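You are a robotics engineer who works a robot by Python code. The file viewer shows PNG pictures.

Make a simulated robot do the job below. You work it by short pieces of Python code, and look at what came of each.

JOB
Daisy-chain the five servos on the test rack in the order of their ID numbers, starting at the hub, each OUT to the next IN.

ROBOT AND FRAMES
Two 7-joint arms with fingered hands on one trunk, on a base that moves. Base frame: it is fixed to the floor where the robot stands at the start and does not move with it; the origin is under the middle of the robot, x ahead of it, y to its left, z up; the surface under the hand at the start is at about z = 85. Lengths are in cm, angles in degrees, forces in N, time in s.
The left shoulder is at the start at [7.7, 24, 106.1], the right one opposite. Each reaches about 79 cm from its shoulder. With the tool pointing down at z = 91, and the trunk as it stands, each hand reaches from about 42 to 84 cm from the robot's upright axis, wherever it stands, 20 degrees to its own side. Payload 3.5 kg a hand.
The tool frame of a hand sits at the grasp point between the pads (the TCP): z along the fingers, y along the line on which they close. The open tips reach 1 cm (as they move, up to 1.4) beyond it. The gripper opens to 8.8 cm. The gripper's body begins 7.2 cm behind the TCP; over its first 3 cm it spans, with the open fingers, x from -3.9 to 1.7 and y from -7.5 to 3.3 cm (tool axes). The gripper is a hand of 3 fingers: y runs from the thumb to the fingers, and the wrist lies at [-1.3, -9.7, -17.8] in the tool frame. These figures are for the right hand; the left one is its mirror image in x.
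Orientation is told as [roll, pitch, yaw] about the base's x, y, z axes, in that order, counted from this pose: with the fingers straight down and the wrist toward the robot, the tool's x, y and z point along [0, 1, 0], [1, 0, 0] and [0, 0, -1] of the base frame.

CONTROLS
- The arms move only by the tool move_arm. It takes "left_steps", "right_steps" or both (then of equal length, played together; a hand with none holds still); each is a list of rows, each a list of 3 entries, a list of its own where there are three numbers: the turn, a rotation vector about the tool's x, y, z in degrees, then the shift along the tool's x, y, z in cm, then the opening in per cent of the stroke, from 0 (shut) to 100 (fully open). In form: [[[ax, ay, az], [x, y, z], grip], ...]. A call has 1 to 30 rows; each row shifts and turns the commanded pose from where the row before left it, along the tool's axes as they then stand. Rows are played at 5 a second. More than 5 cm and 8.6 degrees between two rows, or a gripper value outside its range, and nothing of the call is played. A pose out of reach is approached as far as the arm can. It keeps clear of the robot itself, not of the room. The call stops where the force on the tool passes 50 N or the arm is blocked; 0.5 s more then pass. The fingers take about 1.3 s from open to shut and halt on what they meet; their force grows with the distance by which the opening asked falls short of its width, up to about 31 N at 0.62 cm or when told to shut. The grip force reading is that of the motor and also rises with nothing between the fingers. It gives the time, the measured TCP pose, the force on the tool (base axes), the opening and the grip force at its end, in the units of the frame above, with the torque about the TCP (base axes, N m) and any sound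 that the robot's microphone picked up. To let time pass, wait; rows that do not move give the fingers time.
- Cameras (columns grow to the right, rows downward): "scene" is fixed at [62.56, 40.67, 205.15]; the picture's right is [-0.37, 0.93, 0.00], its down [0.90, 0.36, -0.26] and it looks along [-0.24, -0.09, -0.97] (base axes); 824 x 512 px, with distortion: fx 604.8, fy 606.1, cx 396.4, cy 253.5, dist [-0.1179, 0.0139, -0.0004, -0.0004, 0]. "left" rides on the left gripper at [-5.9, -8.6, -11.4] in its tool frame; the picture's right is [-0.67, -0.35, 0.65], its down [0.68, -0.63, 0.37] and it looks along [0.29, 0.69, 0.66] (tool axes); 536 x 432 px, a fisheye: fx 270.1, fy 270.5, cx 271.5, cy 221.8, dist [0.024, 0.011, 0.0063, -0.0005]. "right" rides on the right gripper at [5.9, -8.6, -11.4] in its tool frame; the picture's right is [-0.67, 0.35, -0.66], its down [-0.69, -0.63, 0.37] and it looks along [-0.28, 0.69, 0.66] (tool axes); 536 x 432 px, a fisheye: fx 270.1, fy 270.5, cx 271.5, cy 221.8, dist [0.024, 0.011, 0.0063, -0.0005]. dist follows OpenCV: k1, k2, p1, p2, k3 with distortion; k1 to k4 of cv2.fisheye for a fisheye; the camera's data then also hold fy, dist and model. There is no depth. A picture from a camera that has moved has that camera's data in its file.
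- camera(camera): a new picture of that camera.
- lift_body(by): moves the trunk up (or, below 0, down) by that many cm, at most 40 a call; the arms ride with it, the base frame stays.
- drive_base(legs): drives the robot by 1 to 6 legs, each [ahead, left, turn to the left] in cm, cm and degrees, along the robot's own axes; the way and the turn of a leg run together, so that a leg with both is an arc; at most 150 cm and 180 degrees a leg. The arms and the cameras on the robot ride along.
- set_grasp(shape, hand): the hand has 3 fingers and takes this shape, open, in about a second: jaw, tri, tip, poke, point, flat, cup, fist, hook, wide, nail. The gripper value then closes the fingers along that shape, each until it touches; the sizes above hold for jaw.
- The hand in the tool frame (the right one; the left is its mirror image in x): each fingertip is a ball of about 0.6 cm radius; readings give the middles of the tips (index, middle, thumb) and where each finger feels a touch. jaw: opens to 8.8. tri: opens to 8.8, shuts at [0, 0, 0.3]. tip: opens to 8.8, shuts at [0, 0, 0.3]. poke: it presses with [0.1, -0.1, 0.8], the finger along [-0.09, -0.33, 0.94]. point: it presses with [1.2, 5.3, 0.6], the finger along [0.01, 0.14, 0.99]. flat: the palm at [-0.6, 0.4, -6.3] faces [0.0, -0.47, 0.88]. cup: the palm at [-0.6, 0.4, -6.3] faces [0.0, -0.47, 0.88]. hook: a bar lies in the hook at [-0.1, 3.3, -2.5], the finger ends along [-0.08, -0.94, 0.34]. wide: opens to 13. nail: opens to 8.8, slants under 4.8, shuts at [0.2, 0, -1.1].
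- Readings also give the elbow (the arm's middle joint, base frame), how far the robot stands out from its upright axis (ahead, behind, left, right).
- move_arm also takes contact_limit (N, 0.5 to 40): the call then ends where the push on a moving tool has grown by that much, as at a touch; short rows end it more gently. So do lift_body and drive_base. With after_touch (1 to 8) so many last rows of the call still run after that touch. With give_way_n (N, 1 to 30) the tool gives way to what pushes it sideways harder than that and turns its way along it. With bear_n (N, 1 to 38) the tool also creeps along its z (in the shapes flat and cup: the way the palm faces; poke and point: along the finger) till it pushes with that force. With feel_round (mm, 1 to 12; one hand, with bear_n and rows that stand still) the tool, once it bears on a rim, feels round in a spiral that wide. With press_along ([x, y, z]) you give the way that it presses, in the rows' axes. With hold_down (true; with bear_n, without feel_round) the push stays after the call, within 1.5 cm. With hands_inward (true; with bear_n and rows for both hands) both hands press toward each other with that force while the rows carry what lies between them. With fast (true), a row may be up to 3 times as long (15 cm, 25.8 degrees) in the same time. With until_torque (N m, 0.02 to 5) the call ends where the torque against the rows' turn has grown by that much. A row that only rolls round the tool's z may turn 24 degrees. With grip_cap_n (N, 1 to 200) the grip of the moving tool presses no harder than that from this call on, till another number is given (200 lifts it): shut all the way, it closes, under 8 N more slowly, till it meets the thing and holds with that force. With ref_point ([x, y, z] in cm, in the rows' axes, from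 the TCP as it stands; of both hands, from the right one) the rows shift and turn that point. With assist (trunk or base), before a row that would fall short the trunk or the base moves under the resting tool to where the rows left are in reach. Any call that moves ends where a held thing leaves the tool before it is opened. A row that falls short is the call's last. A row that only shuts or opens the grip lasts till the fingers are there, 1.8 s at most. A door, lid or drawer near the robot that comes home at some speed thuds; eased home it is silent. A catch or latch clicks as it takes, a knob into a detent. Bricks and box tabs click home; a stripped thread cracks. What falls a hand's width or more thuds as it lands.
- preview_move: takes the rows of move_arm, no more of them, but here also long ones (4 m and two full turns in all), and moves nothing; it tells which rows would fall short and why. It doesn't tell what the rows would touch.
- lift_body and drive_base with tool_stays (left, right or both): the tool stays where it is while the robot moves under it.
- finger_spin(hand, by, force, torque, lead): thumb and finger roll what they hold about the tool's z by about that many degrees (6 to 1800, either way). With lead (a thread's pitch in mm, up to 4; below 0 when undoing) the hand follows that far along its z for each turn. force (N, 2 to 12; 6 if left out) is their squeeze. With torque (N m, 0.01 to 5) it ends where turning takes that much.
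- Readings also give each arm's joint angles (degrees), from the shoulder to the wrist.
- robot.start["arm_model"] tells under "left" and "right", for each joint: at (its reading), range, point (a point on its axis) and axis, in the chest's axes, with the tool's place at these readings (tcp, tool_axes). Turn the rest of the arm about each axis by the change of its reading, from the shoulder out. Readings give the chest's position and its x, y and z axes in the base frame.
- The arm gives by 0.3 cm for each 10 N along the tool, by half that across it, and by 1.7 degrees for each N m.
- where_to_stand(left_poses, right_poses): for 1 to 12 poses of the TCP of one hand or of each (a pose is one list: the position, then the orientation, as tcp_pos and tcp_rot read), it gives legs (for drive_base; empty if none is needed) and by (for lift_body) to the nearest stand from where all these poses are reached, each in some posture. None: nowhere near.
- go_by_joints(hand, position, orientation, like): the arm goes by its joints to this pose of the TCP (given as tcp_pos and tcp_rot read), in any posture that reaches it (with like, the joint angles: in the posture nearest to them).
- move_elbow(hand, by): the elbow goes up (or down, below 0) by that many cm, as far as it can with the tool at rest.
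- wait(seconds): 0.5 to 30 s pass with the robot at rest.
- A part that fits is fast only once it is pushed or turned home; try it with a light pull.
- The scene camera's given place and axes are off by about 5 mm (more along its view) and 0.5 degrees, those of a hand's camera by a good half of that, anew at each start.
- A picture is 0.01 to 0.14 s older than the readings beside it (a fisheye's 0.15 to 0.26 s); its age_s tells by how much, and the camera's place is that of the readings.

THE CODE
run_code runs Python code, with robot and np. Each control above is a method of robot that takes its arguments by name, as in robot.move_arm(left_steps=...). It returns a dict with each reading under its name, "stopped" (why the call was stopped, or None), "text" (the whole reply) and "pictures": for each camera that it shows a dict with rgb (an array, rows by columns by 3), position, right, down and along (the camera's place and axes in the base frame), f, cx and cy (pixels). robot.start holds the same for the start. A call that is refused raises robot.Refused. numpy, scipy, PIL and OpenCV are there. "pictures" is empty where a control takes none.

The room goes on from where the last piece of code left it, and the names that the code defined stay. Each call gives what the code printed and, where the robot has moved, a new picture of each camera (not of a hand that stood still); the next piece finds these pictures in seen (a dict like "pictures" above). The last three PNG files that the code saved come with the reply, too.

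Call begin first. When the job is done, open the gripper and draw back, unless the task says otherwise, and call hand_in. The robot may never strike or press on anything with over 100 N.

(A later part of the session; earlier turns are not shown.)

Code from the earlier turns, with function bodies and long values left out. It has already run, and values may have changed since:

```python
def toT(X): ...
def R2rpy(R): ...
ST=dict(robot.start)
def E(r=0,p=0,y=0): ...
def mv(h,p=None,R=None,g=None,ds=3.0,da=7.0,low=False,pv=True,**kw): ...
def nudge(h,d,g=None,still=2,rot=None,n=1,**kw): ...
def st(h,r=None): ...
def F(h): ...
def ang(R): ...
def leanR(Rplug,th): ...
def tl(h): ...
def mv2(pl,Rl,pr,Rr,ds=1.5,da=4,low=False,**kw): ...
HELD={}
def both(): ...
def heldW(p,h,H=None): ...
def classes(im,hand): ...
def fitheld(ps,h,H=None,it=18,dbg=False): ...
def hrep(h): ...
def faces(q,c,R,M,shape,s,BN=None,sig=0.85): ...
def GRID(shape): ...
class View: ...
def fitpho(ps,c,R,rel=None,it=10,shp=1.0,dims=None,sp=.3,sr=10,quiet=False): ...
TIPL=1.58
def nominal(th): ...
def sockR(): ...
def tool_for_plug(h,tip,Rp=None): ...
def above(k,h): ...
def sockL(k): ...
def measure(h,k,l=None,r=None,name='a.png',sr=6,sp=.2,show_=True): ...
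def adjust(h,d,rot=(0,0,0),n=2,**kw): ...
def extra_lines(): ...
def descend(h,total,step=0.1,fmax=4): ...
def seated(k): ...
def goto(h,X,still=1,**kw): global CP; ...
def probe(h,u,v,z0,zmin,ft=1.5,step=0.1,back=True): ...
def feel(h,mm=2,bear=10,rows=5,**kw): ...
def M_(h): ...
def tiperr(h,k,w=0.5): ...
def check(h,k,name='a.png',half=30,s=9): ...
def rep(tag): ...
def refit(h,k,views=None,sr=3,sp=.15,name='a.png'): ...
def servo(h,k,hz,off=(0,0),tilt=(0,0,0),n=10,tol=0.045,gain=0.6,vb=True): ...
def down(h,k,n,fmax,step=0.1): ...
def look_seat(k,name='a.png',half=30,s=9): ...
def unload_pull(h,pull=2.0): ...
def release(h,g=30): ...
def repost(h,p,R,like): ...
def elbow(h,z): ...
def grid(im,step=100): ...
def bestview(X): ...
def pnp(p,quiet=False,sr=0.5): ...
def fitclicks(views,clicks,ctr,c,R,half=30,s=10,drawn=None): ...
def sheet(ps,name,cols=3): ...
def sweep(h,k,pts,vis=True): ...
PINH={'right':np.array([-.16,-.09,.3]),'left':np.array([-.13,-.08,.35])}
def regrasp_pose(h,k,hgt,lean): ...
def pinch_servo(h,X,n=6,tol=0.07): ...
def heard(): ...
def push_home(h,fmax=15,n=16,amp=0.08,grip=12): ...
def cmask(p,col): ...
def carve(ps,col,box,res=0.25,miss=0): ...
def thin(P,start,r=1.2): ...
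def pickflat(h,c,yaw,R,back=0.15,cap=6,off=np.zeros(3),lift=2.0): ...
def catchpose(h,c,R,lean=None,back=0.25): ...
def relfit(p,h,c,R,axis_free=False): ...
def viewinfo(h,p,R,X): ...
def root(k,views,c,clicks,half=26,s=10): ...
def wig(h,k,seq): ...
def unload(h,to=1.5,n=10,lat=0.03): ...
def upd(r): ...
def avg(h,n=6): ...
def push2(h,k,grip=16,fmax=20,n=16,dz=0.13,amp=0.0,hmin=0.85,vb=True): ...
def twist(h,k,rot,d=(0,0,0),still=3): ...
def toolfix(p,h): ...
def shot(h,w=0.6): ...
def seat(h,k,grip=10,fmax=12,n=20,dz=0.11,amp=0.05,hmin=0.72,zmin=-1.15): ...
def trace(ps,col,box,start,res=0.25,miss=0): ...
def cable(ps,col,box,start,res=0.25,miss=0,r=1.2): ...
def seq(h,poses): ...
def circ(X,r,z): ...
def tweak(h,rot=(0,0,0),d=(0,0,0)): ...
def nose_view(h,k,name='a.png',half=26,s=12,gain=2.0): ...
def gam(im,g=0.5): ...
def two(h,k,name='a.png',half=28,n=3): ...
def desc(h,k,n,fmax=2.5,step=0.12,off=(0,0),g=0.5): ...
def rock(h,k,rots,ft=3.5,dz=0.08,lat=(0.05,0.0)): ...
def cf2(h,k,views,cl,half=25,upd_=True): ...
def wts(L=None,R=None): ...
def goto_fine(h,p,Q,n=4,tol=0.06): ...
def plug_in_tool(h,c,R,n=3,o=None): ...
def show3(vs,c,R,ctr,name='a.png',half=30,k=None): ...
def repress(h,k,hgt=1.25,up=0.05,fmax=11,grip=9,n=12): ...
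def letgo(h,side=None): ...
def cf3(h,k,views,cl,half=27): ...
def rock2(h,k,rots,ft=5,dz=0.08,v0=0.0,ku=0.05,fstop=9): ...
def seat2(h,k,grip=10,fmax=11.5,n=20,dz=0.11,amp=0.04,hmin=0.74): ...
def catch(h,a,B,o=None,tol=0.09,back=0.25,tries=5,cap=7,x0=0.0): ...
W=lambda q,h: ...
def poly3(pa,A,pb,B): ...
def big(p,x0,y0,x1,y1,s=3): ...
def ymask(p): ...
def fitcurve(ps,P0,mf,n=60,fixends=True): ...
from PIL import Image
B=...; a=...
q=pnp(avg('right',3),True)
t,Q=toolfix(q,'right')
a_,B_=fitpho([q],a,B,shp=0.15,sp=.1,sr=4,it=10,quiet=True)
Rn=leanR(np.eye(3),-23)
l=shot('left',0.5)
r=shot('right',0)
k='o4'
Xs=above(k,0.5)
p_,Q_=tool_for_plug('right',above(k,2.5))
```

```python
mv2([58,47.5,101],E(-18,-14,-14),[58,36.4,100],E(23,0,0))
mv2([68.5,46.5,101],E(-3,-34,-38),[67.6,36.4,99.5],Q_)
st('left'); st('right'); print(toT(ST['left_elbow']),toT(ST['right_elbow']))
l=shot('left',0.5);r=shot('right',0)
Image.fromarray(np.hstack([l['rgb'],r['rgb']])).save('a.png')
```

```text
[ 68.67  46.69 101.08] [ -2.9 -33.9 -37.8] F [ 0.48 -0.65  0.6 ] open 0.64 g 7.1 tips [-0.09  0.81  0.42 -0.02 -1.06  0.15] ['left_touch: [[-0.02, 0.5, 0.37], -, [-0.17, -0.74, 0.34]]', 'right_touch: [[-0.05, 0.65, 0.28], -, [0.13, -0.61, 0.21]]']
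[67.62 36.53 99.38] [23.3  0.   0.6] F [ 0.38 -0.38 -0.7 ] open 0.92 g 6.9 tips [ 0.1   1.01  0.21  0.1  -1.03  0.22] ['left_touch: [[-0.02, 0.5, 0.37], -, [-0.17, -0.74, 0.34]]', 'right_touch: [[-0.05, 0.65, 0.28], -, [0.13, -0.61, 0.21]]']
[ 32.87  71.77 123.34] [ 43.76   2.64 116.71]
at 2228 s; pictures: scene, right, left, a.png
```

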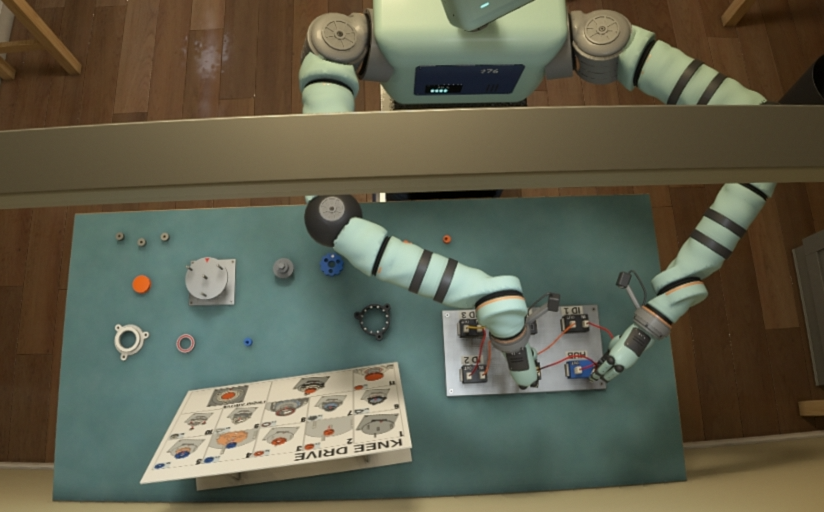

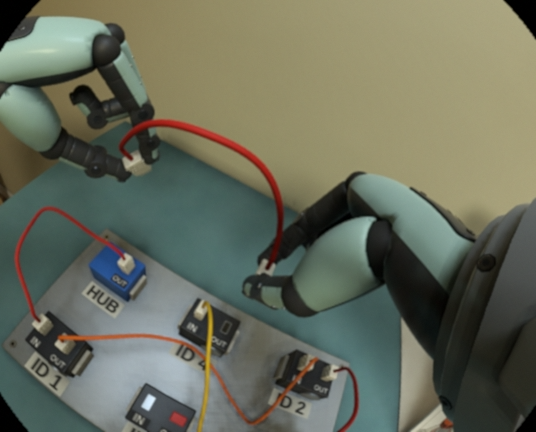

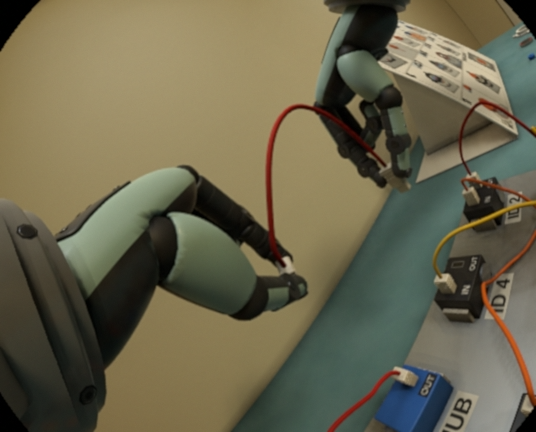

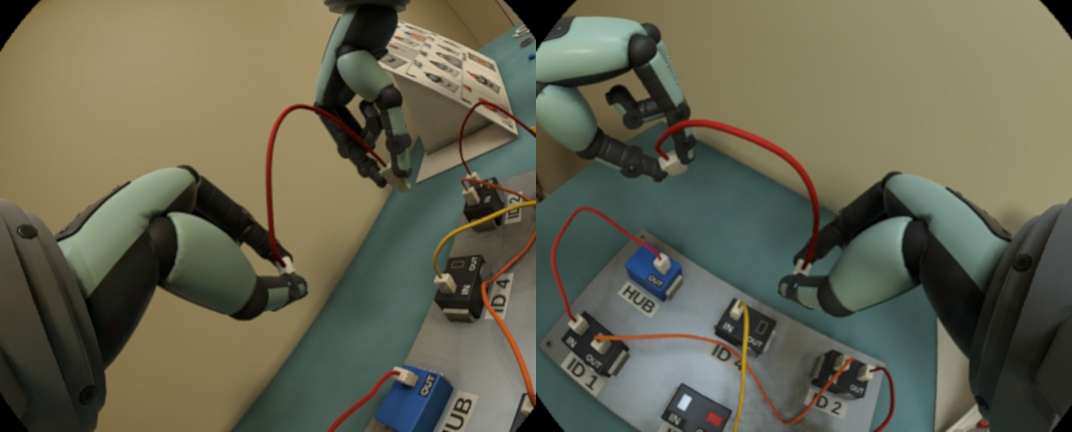

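```python
p_,Q_=tool_for_plug('right',above(k,3.0))
mv2([69.3,45.5,97.3],E(0,-38,-42),p_,Q_); st('left'); st('right')
a1=pnp(avg('left',3)); a3=pnp(avg('right',3))
t,Q=toolfix(a3,'right'); cg,Rg=t+Q@HELD['right'][0],Q@HELD['right'][1]
c,R=fitpho([a1,a3],cg,Rg,shp=.15,sp=.2,sr=6,it=14,quiet=True); print(c-cg,ang(R),ang(Rg))
show3([a1,a3],c,R,cg)
```

```text
[69.24 45.57 97.39] [  0.3 -38.1 -42.5] F [ 0.37 -0.16  1.2 ] open 0.64 g 7.2 tips [-0.09  0.81  0.42 -0.02 -1.06  0.15] ['left_touch: [[-0.16, 0.58, 0.29], -, [-0.17, -0.74, 0.24]]', 'right_touch: [[0.07, 0.63, 0.27], -, [0.18, -0.55, 0.21]]']
[67.77 36.22 93.97] [23.3  0.   0.6] F [0.08 0.18 0.2 ] open 0.92 g 7.0 tips [ 0.1   1.01  0.21  0.1  -1.03  0.22] ['left_touch: [[-0.16, 0.58, 0.29], -, [-0.17, -0.74, 0.24]]', 'right_touch: [[0.07, 0.63, 0.27], -, [0.18, -0.55, 0.21]]']
pnp left ['L2', 'Toh', 'Ti4', 'To4'] [-0.02  0.06  0.05  0.03  0.   -0.01] rms 0.05
pnp right ['o4', 'LH', 'Toh', 'To1', 'To2', 'Ti4'] [-0.04  0.1  -0.04  0.08  0.05 -0.03] rms 0.06
[ 0.12 -0.1   0.03] [-3.31  3.06  7.09] [0.15 0.05 0.59]
at 2231 s; pictures: scene, right, left, a.png
```

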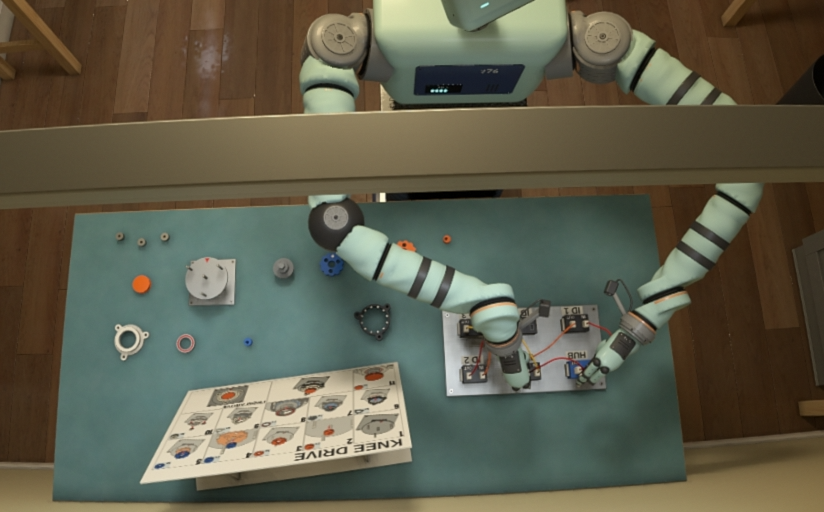

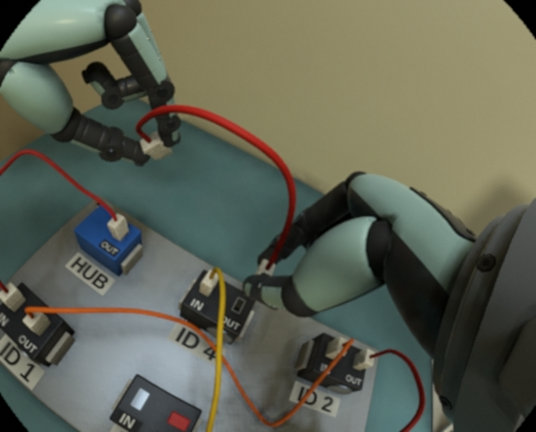

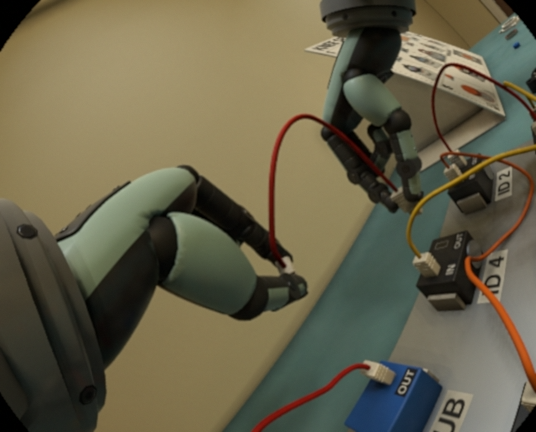

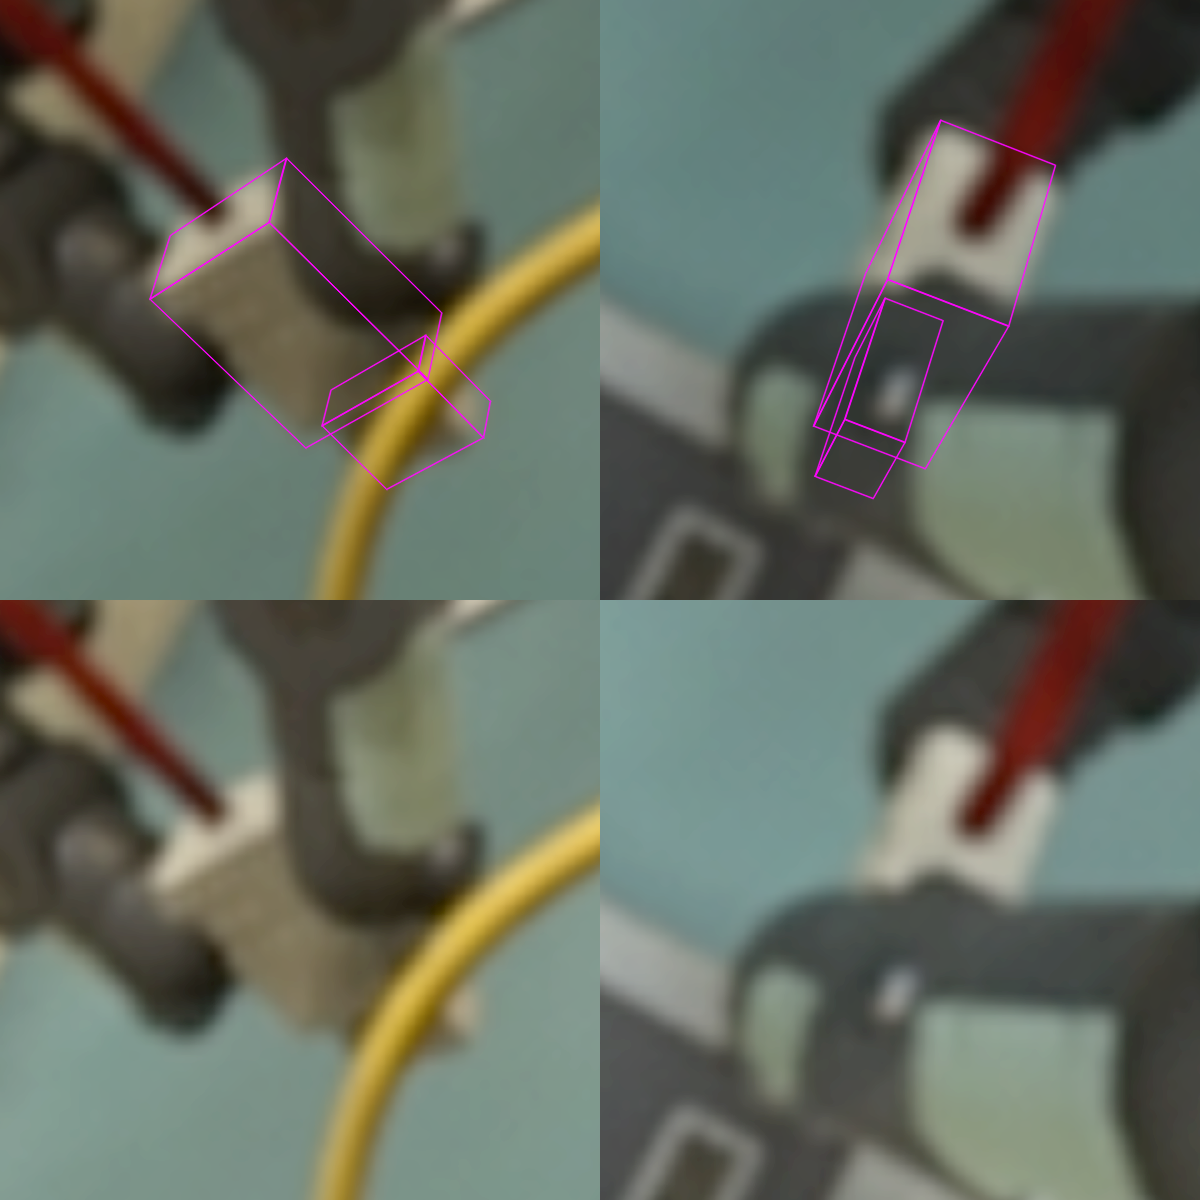

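```python
p_,Q_=tool_for_plug('right',above(k,5.0)); mv('right',p_,Q_,ds=1)
a1=pnp(avg('left',3))
mv('left',[68.9,45.0,96.6],E(0,-39,-10),ds=1.5,da=4); st('left'); st('right')
a2=pnp(avg('left',3)); a3=pnp(avg('right',3))
t,Q=toolfix(a3,'right'); cg,Rg=t+Q@HELD['right'][0],Q@HELD['right'][1]
c,R=fitpho([a1,a2,a3],cg,Rg,shp=.15,sp=.2,sr=6,it=14,quiet=True); print(c-cg,ang(R),ang(Rg))
show3([a1,a2,a3],c,R,cg)
```

```text
pnp left ['L2', 'Toh', 'Ti4', 'To4'] [-0.02  0.05  0.04  0.02  0.01 -0.02] rms 0.03
[68.85 45.06 96.57] [  0.2 -38.9 -10.3] F [ 0.73 -0.32 -0.3 ] open 0.64 g 7.4 tips [-0.09  0.81  0.42 -0.02 -1.06  0.15] ['left_touch: [[-0.12, 0.51, 0.32], -, [-0.03, -0.62, 0.31]]', 'right_touch: [[0.0, 0.54, 0.36], -, [0.03, -0.64, 0.26]]']
[67.61 36.47 95.71] [22.6  0.1  0.6] F [ 0.01  0.76 -0.1 ] open 0.92 g 7.4 tips [ 0.1   1.01  0.21  0.1  -1.03  0.22] ['left_touch: [[-0.12, 0.51, 0.32], -, [-0.03, -0.62, 0.31]]', 'right_touch: [[0.0, 0.54, 0.36], -, [0.03, -0.64, 0.26]]']
pnp left ['o4', 'Toh', 'Ti4', 'To4'] [-0.03  0.04  0.04 -0.06  0.01  0.12] rms 0.07
pnp right ['o4', 'L1', 'Toh', 'Ti1', 'To1', 'To2', 'Ti4'] [ 0.    0.03 -0.01  0.04  0.03  0.  ] rms 0.06
[ 0.09 -0.03  0.06] [-4.61  1.01  0.51] [-0.34  0.07  0.6 ]
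at 2235 s; pictures: scene, right, left, a.png
```

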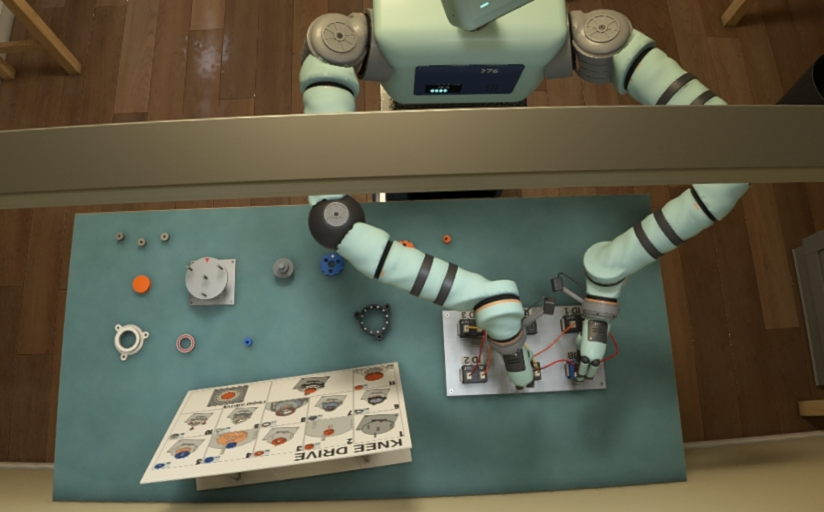

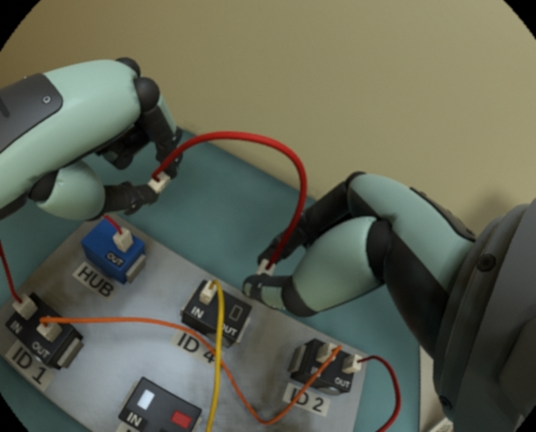

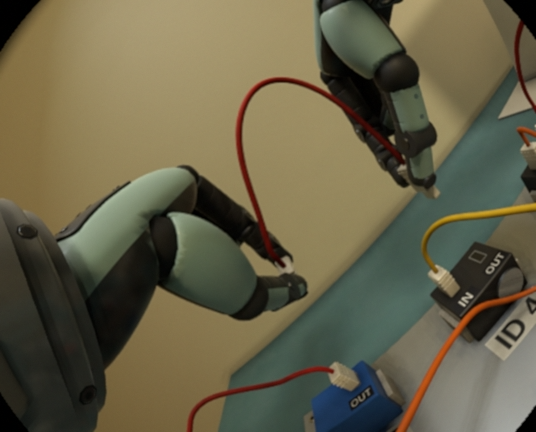

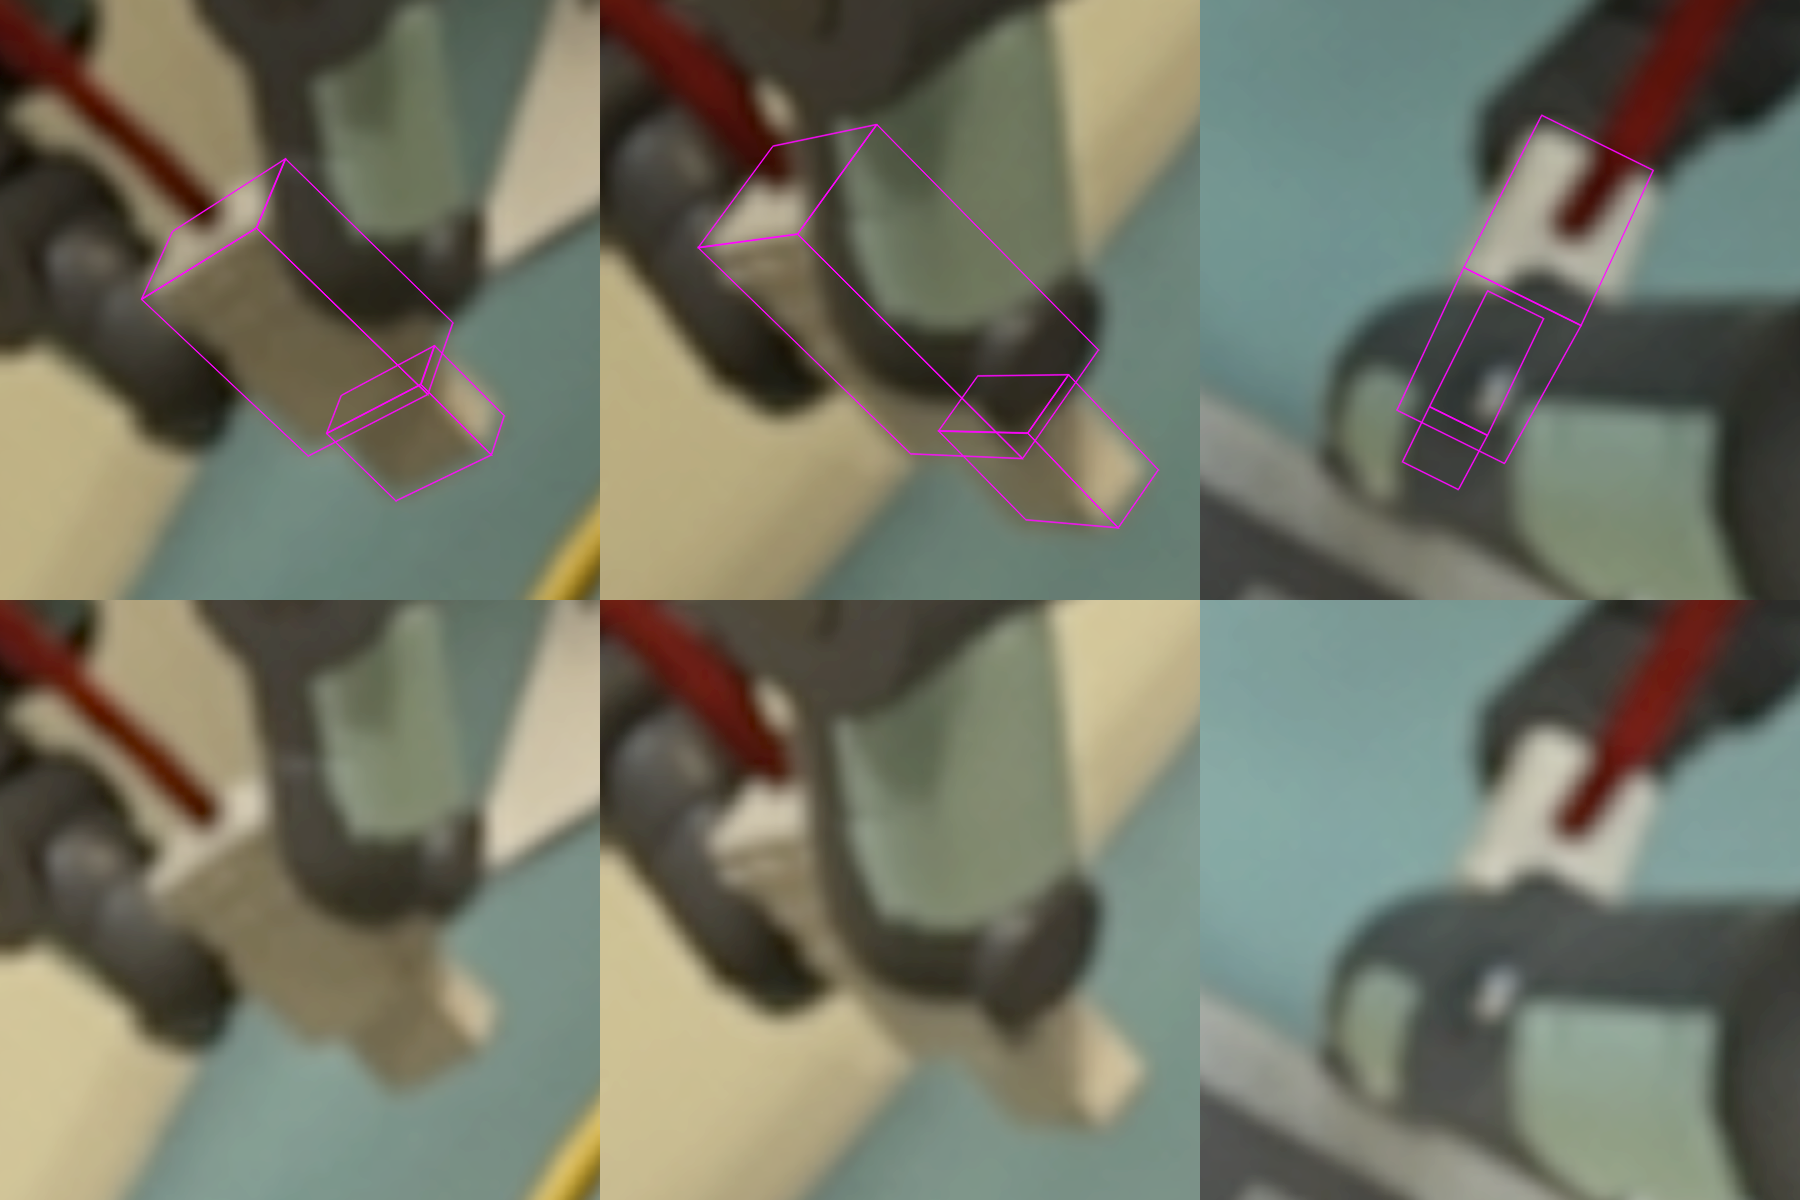

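```python
HELD['right']=(Q.T@(c-t),Q.T@R); tweak('right',rot=(0,0,1.5)); hrep('right')
p_,Q_=tool_for_plug('right',above(k,2.5)); mv('right',p_,Q_,ds=1,da=3,low=True); st('right')
servo('right',k,1.0,gain=.8,tol=.1)
l,q=two('right',k,half=27)
Image.fromarray(np.hstack([l['rgb'],q['rgb']])).save('b.png')
```

```text
right c [-0.24  0.05  0.53] nose [-0.46 -0.01  0.89] wide [0.02 1.   0.02] tip [-0.96  0.03  1.92] tool rpy for plug down [27.29 -0.83 -1.49]
[67.4  36.6  93.38] [27.2 -1.3 -1. ] F [ 0.82 -0.36 -0.8 ] open 0.92 g 7.0 tips [ 0.1   1.01  0.21  0.1  -1.03  0.22] ['left_touch: [[-0.21, 0.49, 0.33], -, [-0.1, -0.75, 0.28]]', 'right_touch: [[0.08, 0.61, 0.28], -, [0.14, -0.63, 0.14]]']
err [-0.    0.11  2.58] ang [-0.07 -0.31 -0.07] F [0.22 0.01 1.3 ]
err [ 0.07 -0.    1.24] ang [-0.08 -0.3  -0.05] F [-0.52  0.56 -0.1 ]
err [0.01 0.   1.16] ang [-0.07 -0.27 -0.05] F [-0.09  0.04  0.7 ]
err [-0.02  0.03  1.  ] ang [-0.08 -0.33 -0.07] F [-0.45 -0.02 -0.1 ]
tip [-0.02  0.02  1.  ] [-0.08 -0.34 -0.07] F [0.35 0.06 0.7 ]
at 2241 s; pictures: scene, right, a.png, b.png
```

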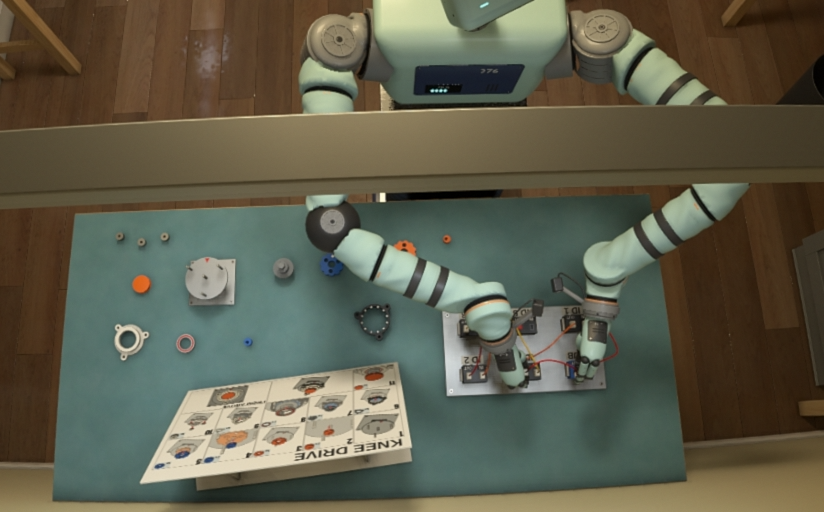

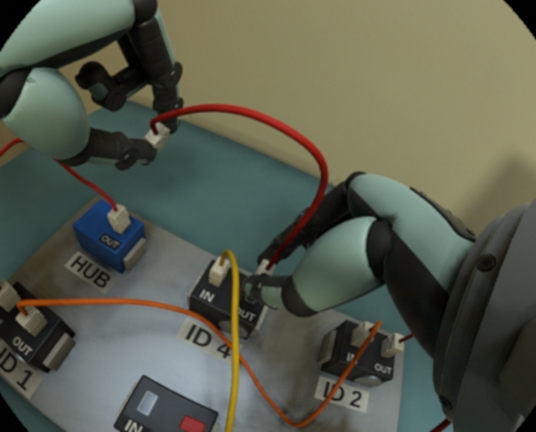

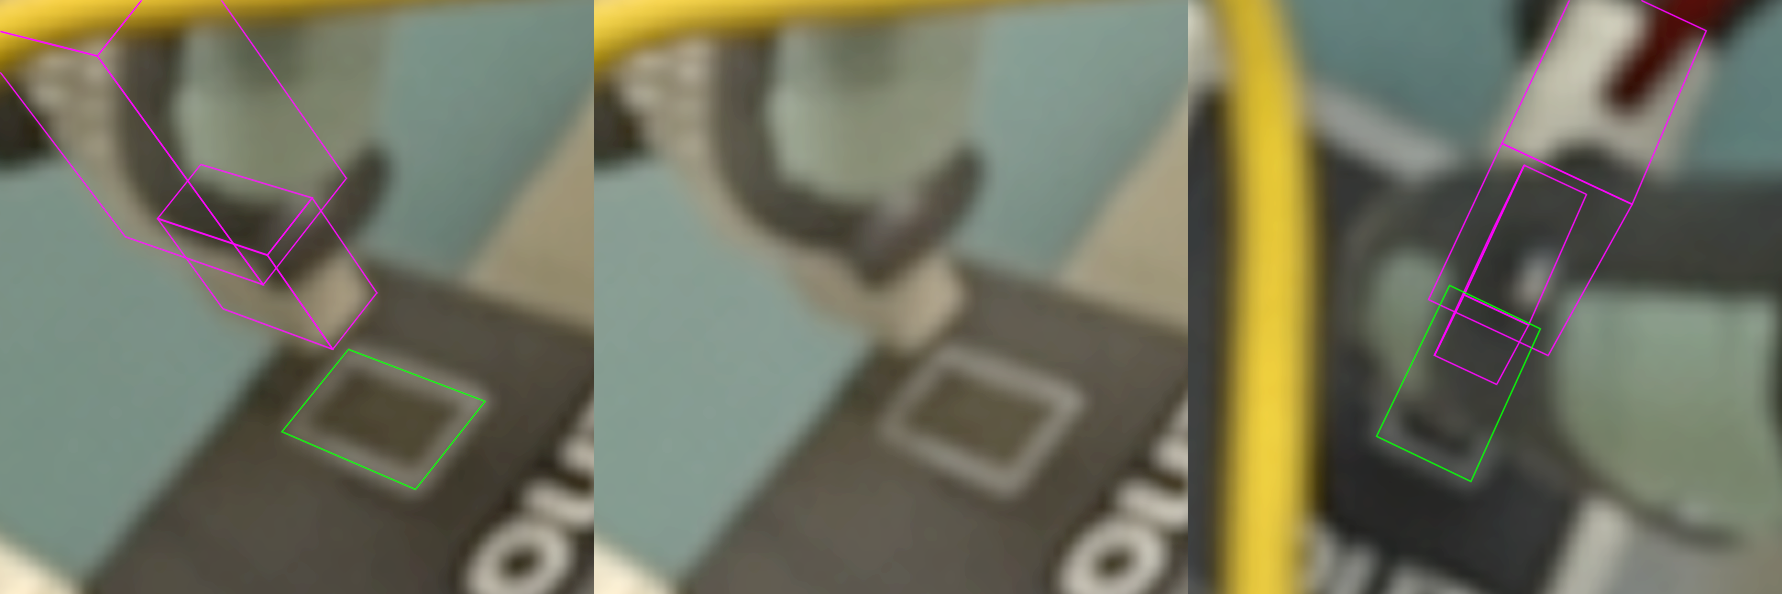

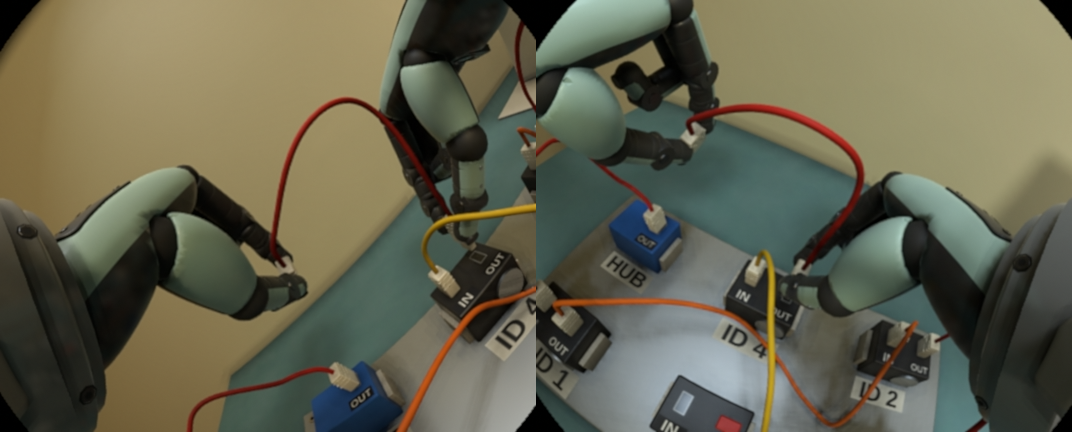

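```python
a2=l
mv('left',[69.3,45.8,96.3],E(0,-38,-36),ds=1.5,da=4); st('left')
a1=pnp(avg('left',3)); a3=pnp(avg('right',3))
t,Q=toolfix(a3,'right'); cg,Rg=t+Q@HELD['right'][0],Q@HELD['right'][1]
c,R=fitpho([a1,a2,a3],cg,Rg,shp=.15,sp=.1,sr=4,it=14,quiet=True); print(c-cg,ang(R),ang(Rg),c+TIPL*R[:,2]-above(k,0))
show3([a1,a2,a3],c,R,above(k,1.8),k=k)
```

```text
[69.25 45.9  96.3 ] [ -0.2 -38.  -35.7] F [0.73 0.66 0.  ] open 0.64 g 7.1 tips [-0.09  0.81  0.42 -0.02 -1.06  0.15] ['left_touch: [[-0.09, 0.54, 0.31], -, [-0.1, -0.69, 0.34]]', 'right_touch: [[0.15, 0.58, 0.29], -, [0.09, -0.56, 0.19]]']
pnp left ['L2', 'L4', 'Toh', 'Ti2', 'Ti4', 'To4'] [-0.    0.12  0.02  0.02  0.    0.04] rms 0.07
pnp right ['LH', 'L4', 'Toh', 'To1', 'To2', 'Ti4'] [ 0.03  0.06 -0.05  0.02  0.07  0.03] rms 0.07
[-0.01 -0.02 -0.01] [2.04 0.81 1.98] [-0.09 -0.33  0.54] [-0.06  0.06  1.  ]
at 2244 s; pictures: scene, left, a.png
```

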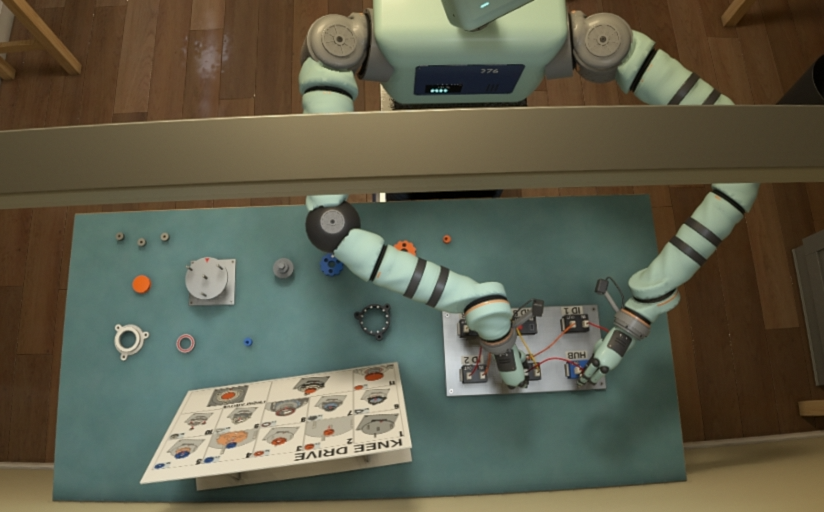

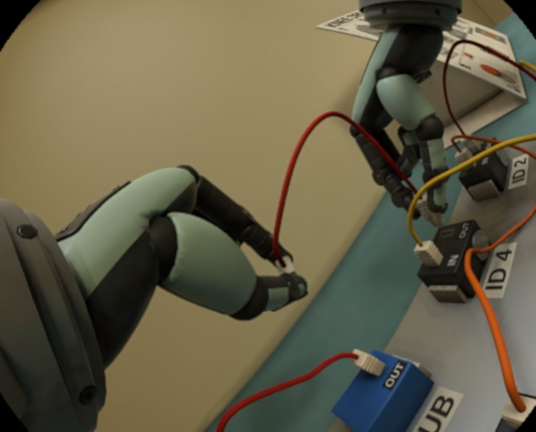

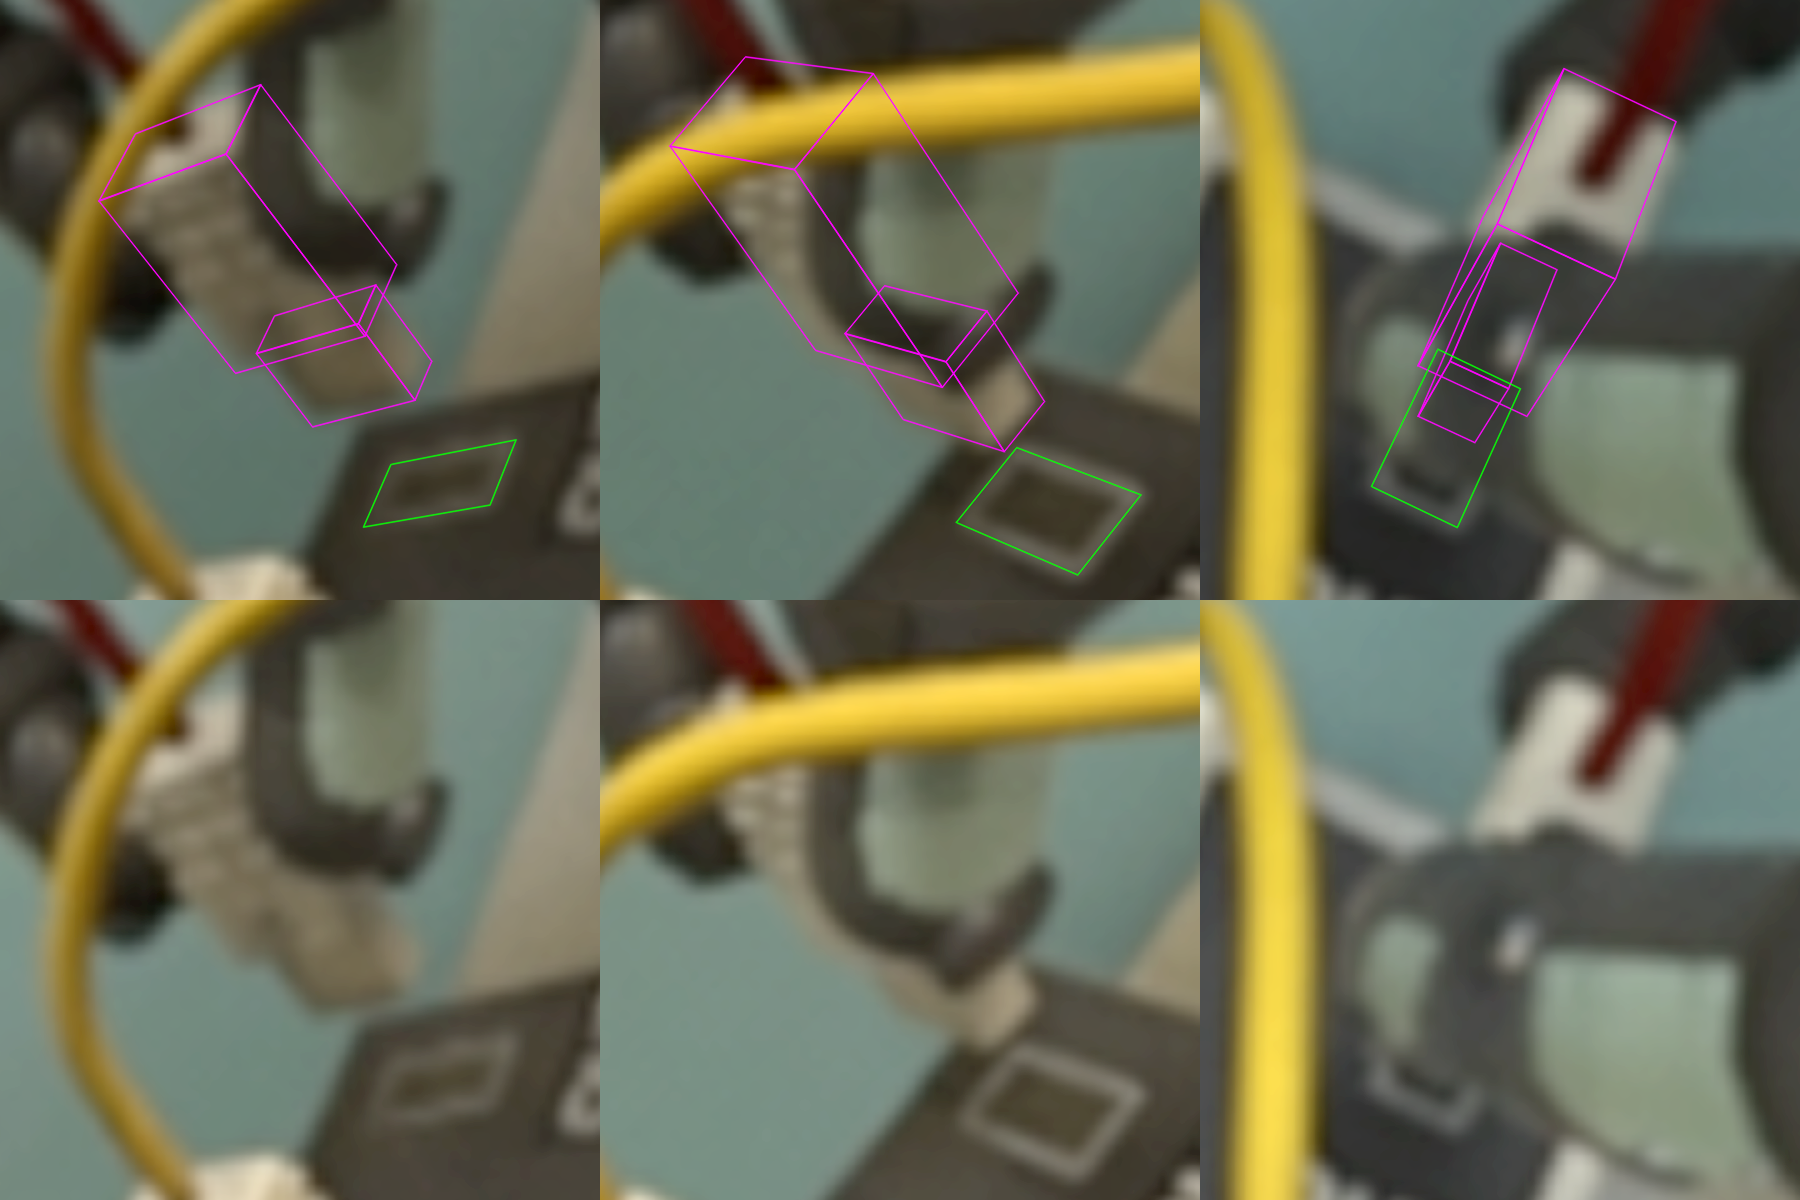

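```python
HELD['right']=(Q.T@(c-t),Q.T@R); tweak('right',d=(0.02,0.0,0.04))
servo('right',k,0.35,gain=.7,tol=.05)
l,q=two('right',k,half=27)
```

```text
err [-0.04  0.06  1.04] ang [2.02 0.85 1.36] F [ 0.07 -0.58  0.5 ]
err [-0.04  0.04  0.43] ang [0.02 0.1  0.02] F [ 0.36 -0.92  0.1 ]
tip [-0.04  0.03  0.42] [0.03 0.11 0.02] F [-0.22 -0.01 -0.3 ]
at 2247 s; pictures: scene, right, a.png
```

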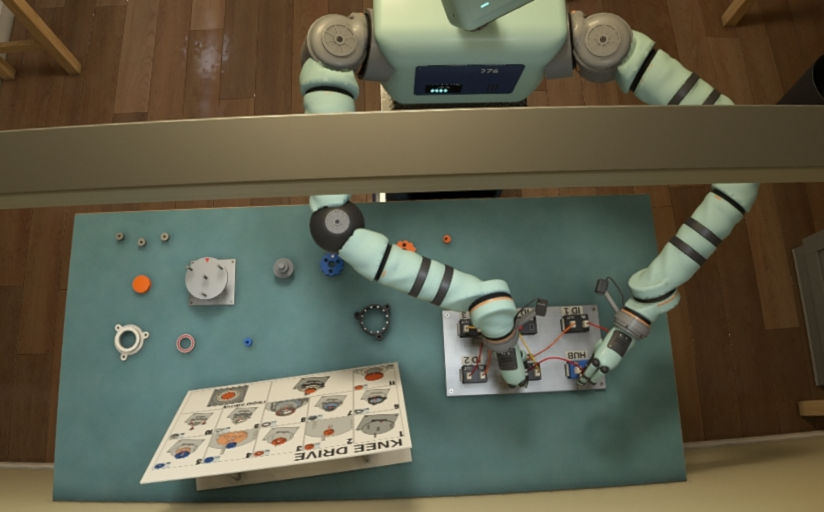

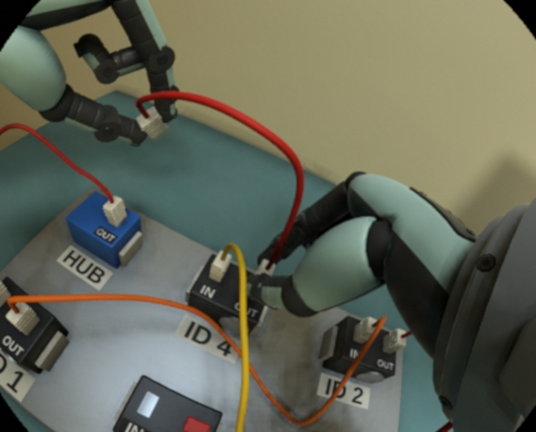

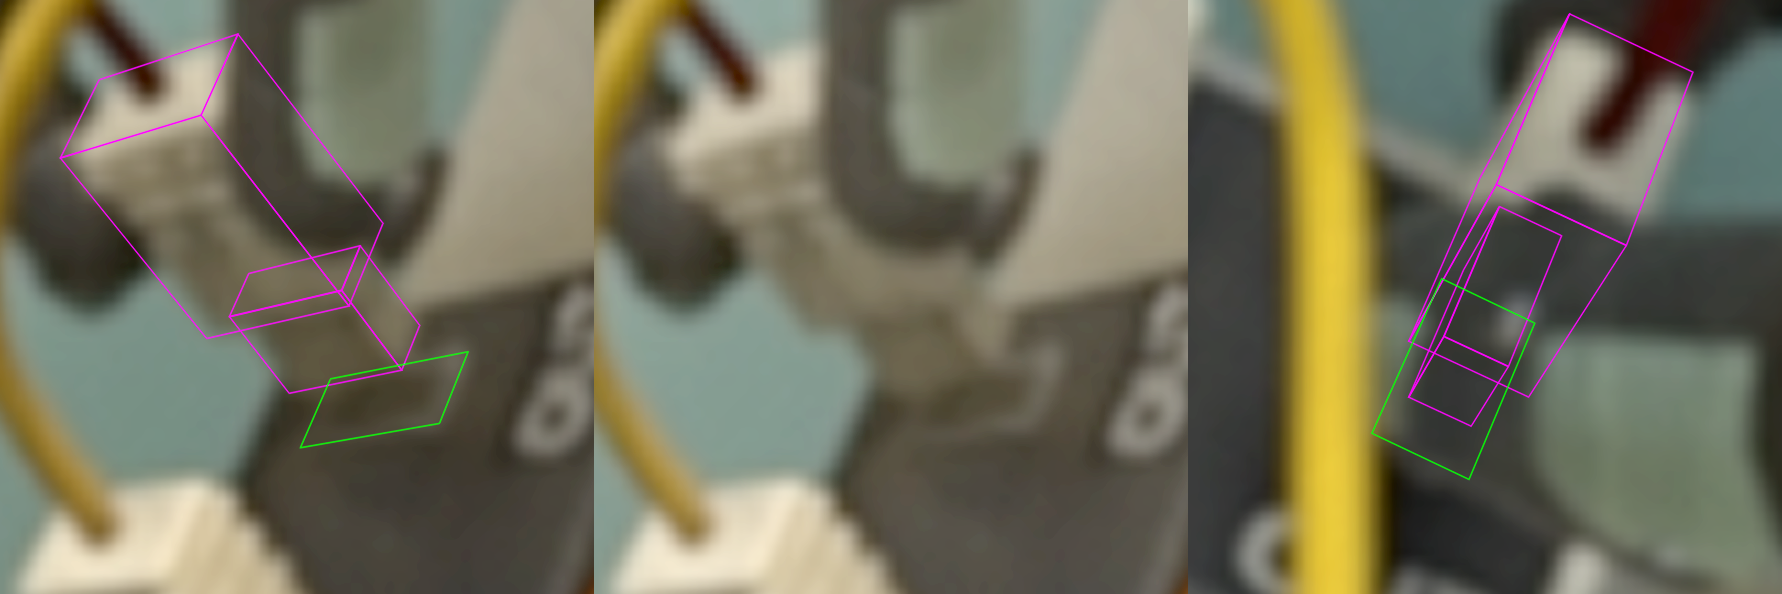

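```python
servo('right',k,0.18,(0,0.0),tol=.035)
desc('right',k,8,fmax=1.8,off=(0,0.0),step=.1,g=.4)
l,q=two('right',k,half=27)
```

```text
err [-0.04  0.03  0.42] ang [0.03 0.11 0.02] F [1.17 0.69 0.1 ]
err [0.02 0.05 0.29] ang [-0.01  0.17  0.03] F [0.24 0.55 0.3 ]
err [-0.02 -0.    0.23] ang [0.04 0.09 0.04] F [ 0.41 -0.07  0.5 ]
tip [0.01 0.01 0.15] F [-0.03 -0.35 -0.16]
tip [-0.05 -0.07 -0.01] F [0.23 0.01 0.62]
tip [-0.02  0.01 -0.08] F [-0.31  0.24  1.6 ]
tip [ 0.02  0.   -0.13] F [-0.    0.27  2.14]
tip [ 0.02  0.   -0.13] [-0.02  0.11  0.03] F [ 0.06 -0.35  2.4 ]
at 2256 s; pictures: scene, right, a.png
```

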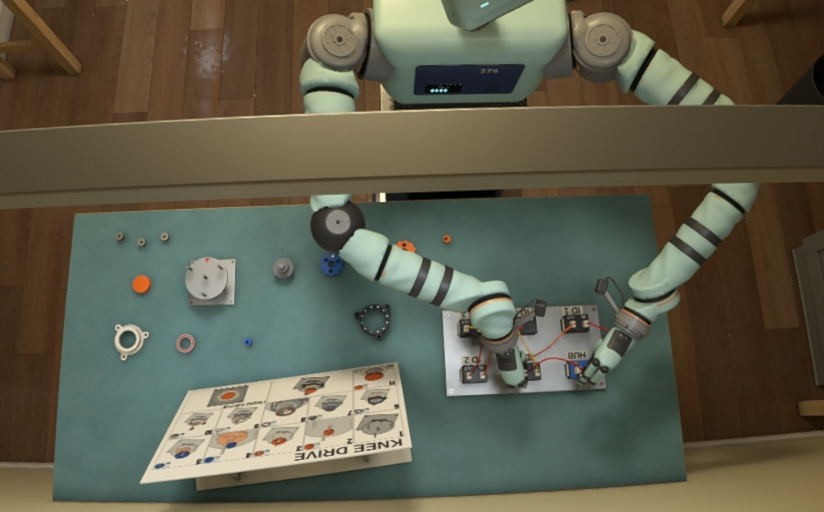

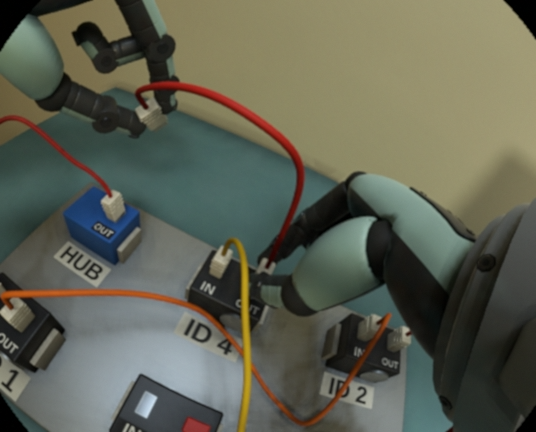

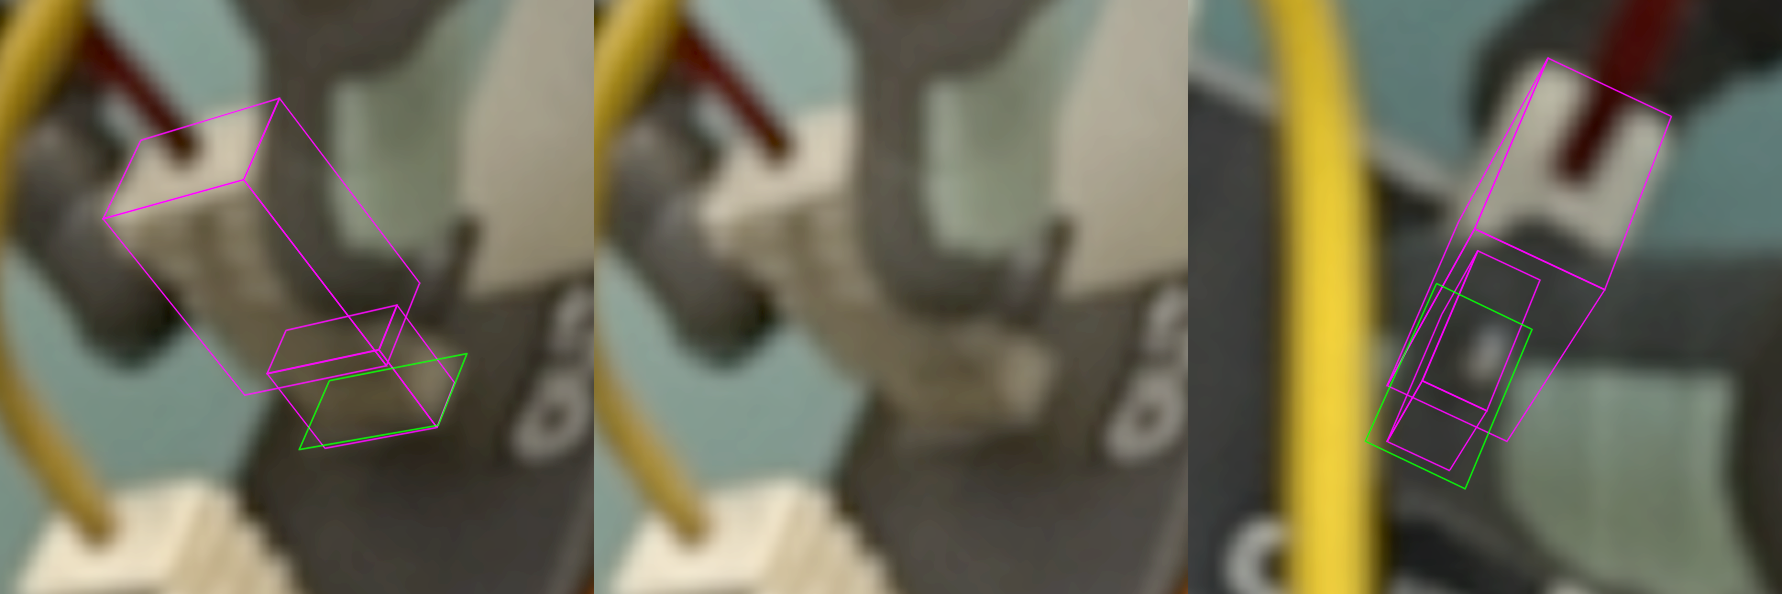

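```python
a1=l
mv('left',[68.9,45.3,96.4],E(0,-39,-10),ds=1.5,da=4); st('left')
a2=pnp(avg('left',5)); a3=pnp(avg('right',3))
t,Q=toolfix(a3,'right'); cg,Rg=t+Q@HELD['right'][0],Q@HELD['right'][1]
show3([a1,a2],cg,Rg,above(k,0.3),k=k,half=20); print(F('right'))
```

```text
[68.99 45.21 96.3 ] [  0.1 -39.2 -10.1] F [-0.19  0.3   0.2 ] open 0.64 g 7.1 tips [-0.09  0.81  0.42 -0.02 -1.06  0.15] ['left_touch: [[-0.09, 0.52, 0.3], -, [-0.01, -0.71, 0.24]]', 'right_touch: [[0.04, 0.62, 0.28], -, [-0.1, -0.61, 0.19]]']
pnp left ['Toh', 'Ti4', 'To4'] [-0.01  0.06  0.05 -0.04  0.01  0.05] rms 0.04
pnp right ['LH', 'Toh', 'To2', 'Ti4'] [-0.01 -0.08  0.04  0.06  0.03  0.  ] rms 0.07
[ 0.51 -0.33  0.5 ]
at 2259 s; pictures: scene, left, a.png
```

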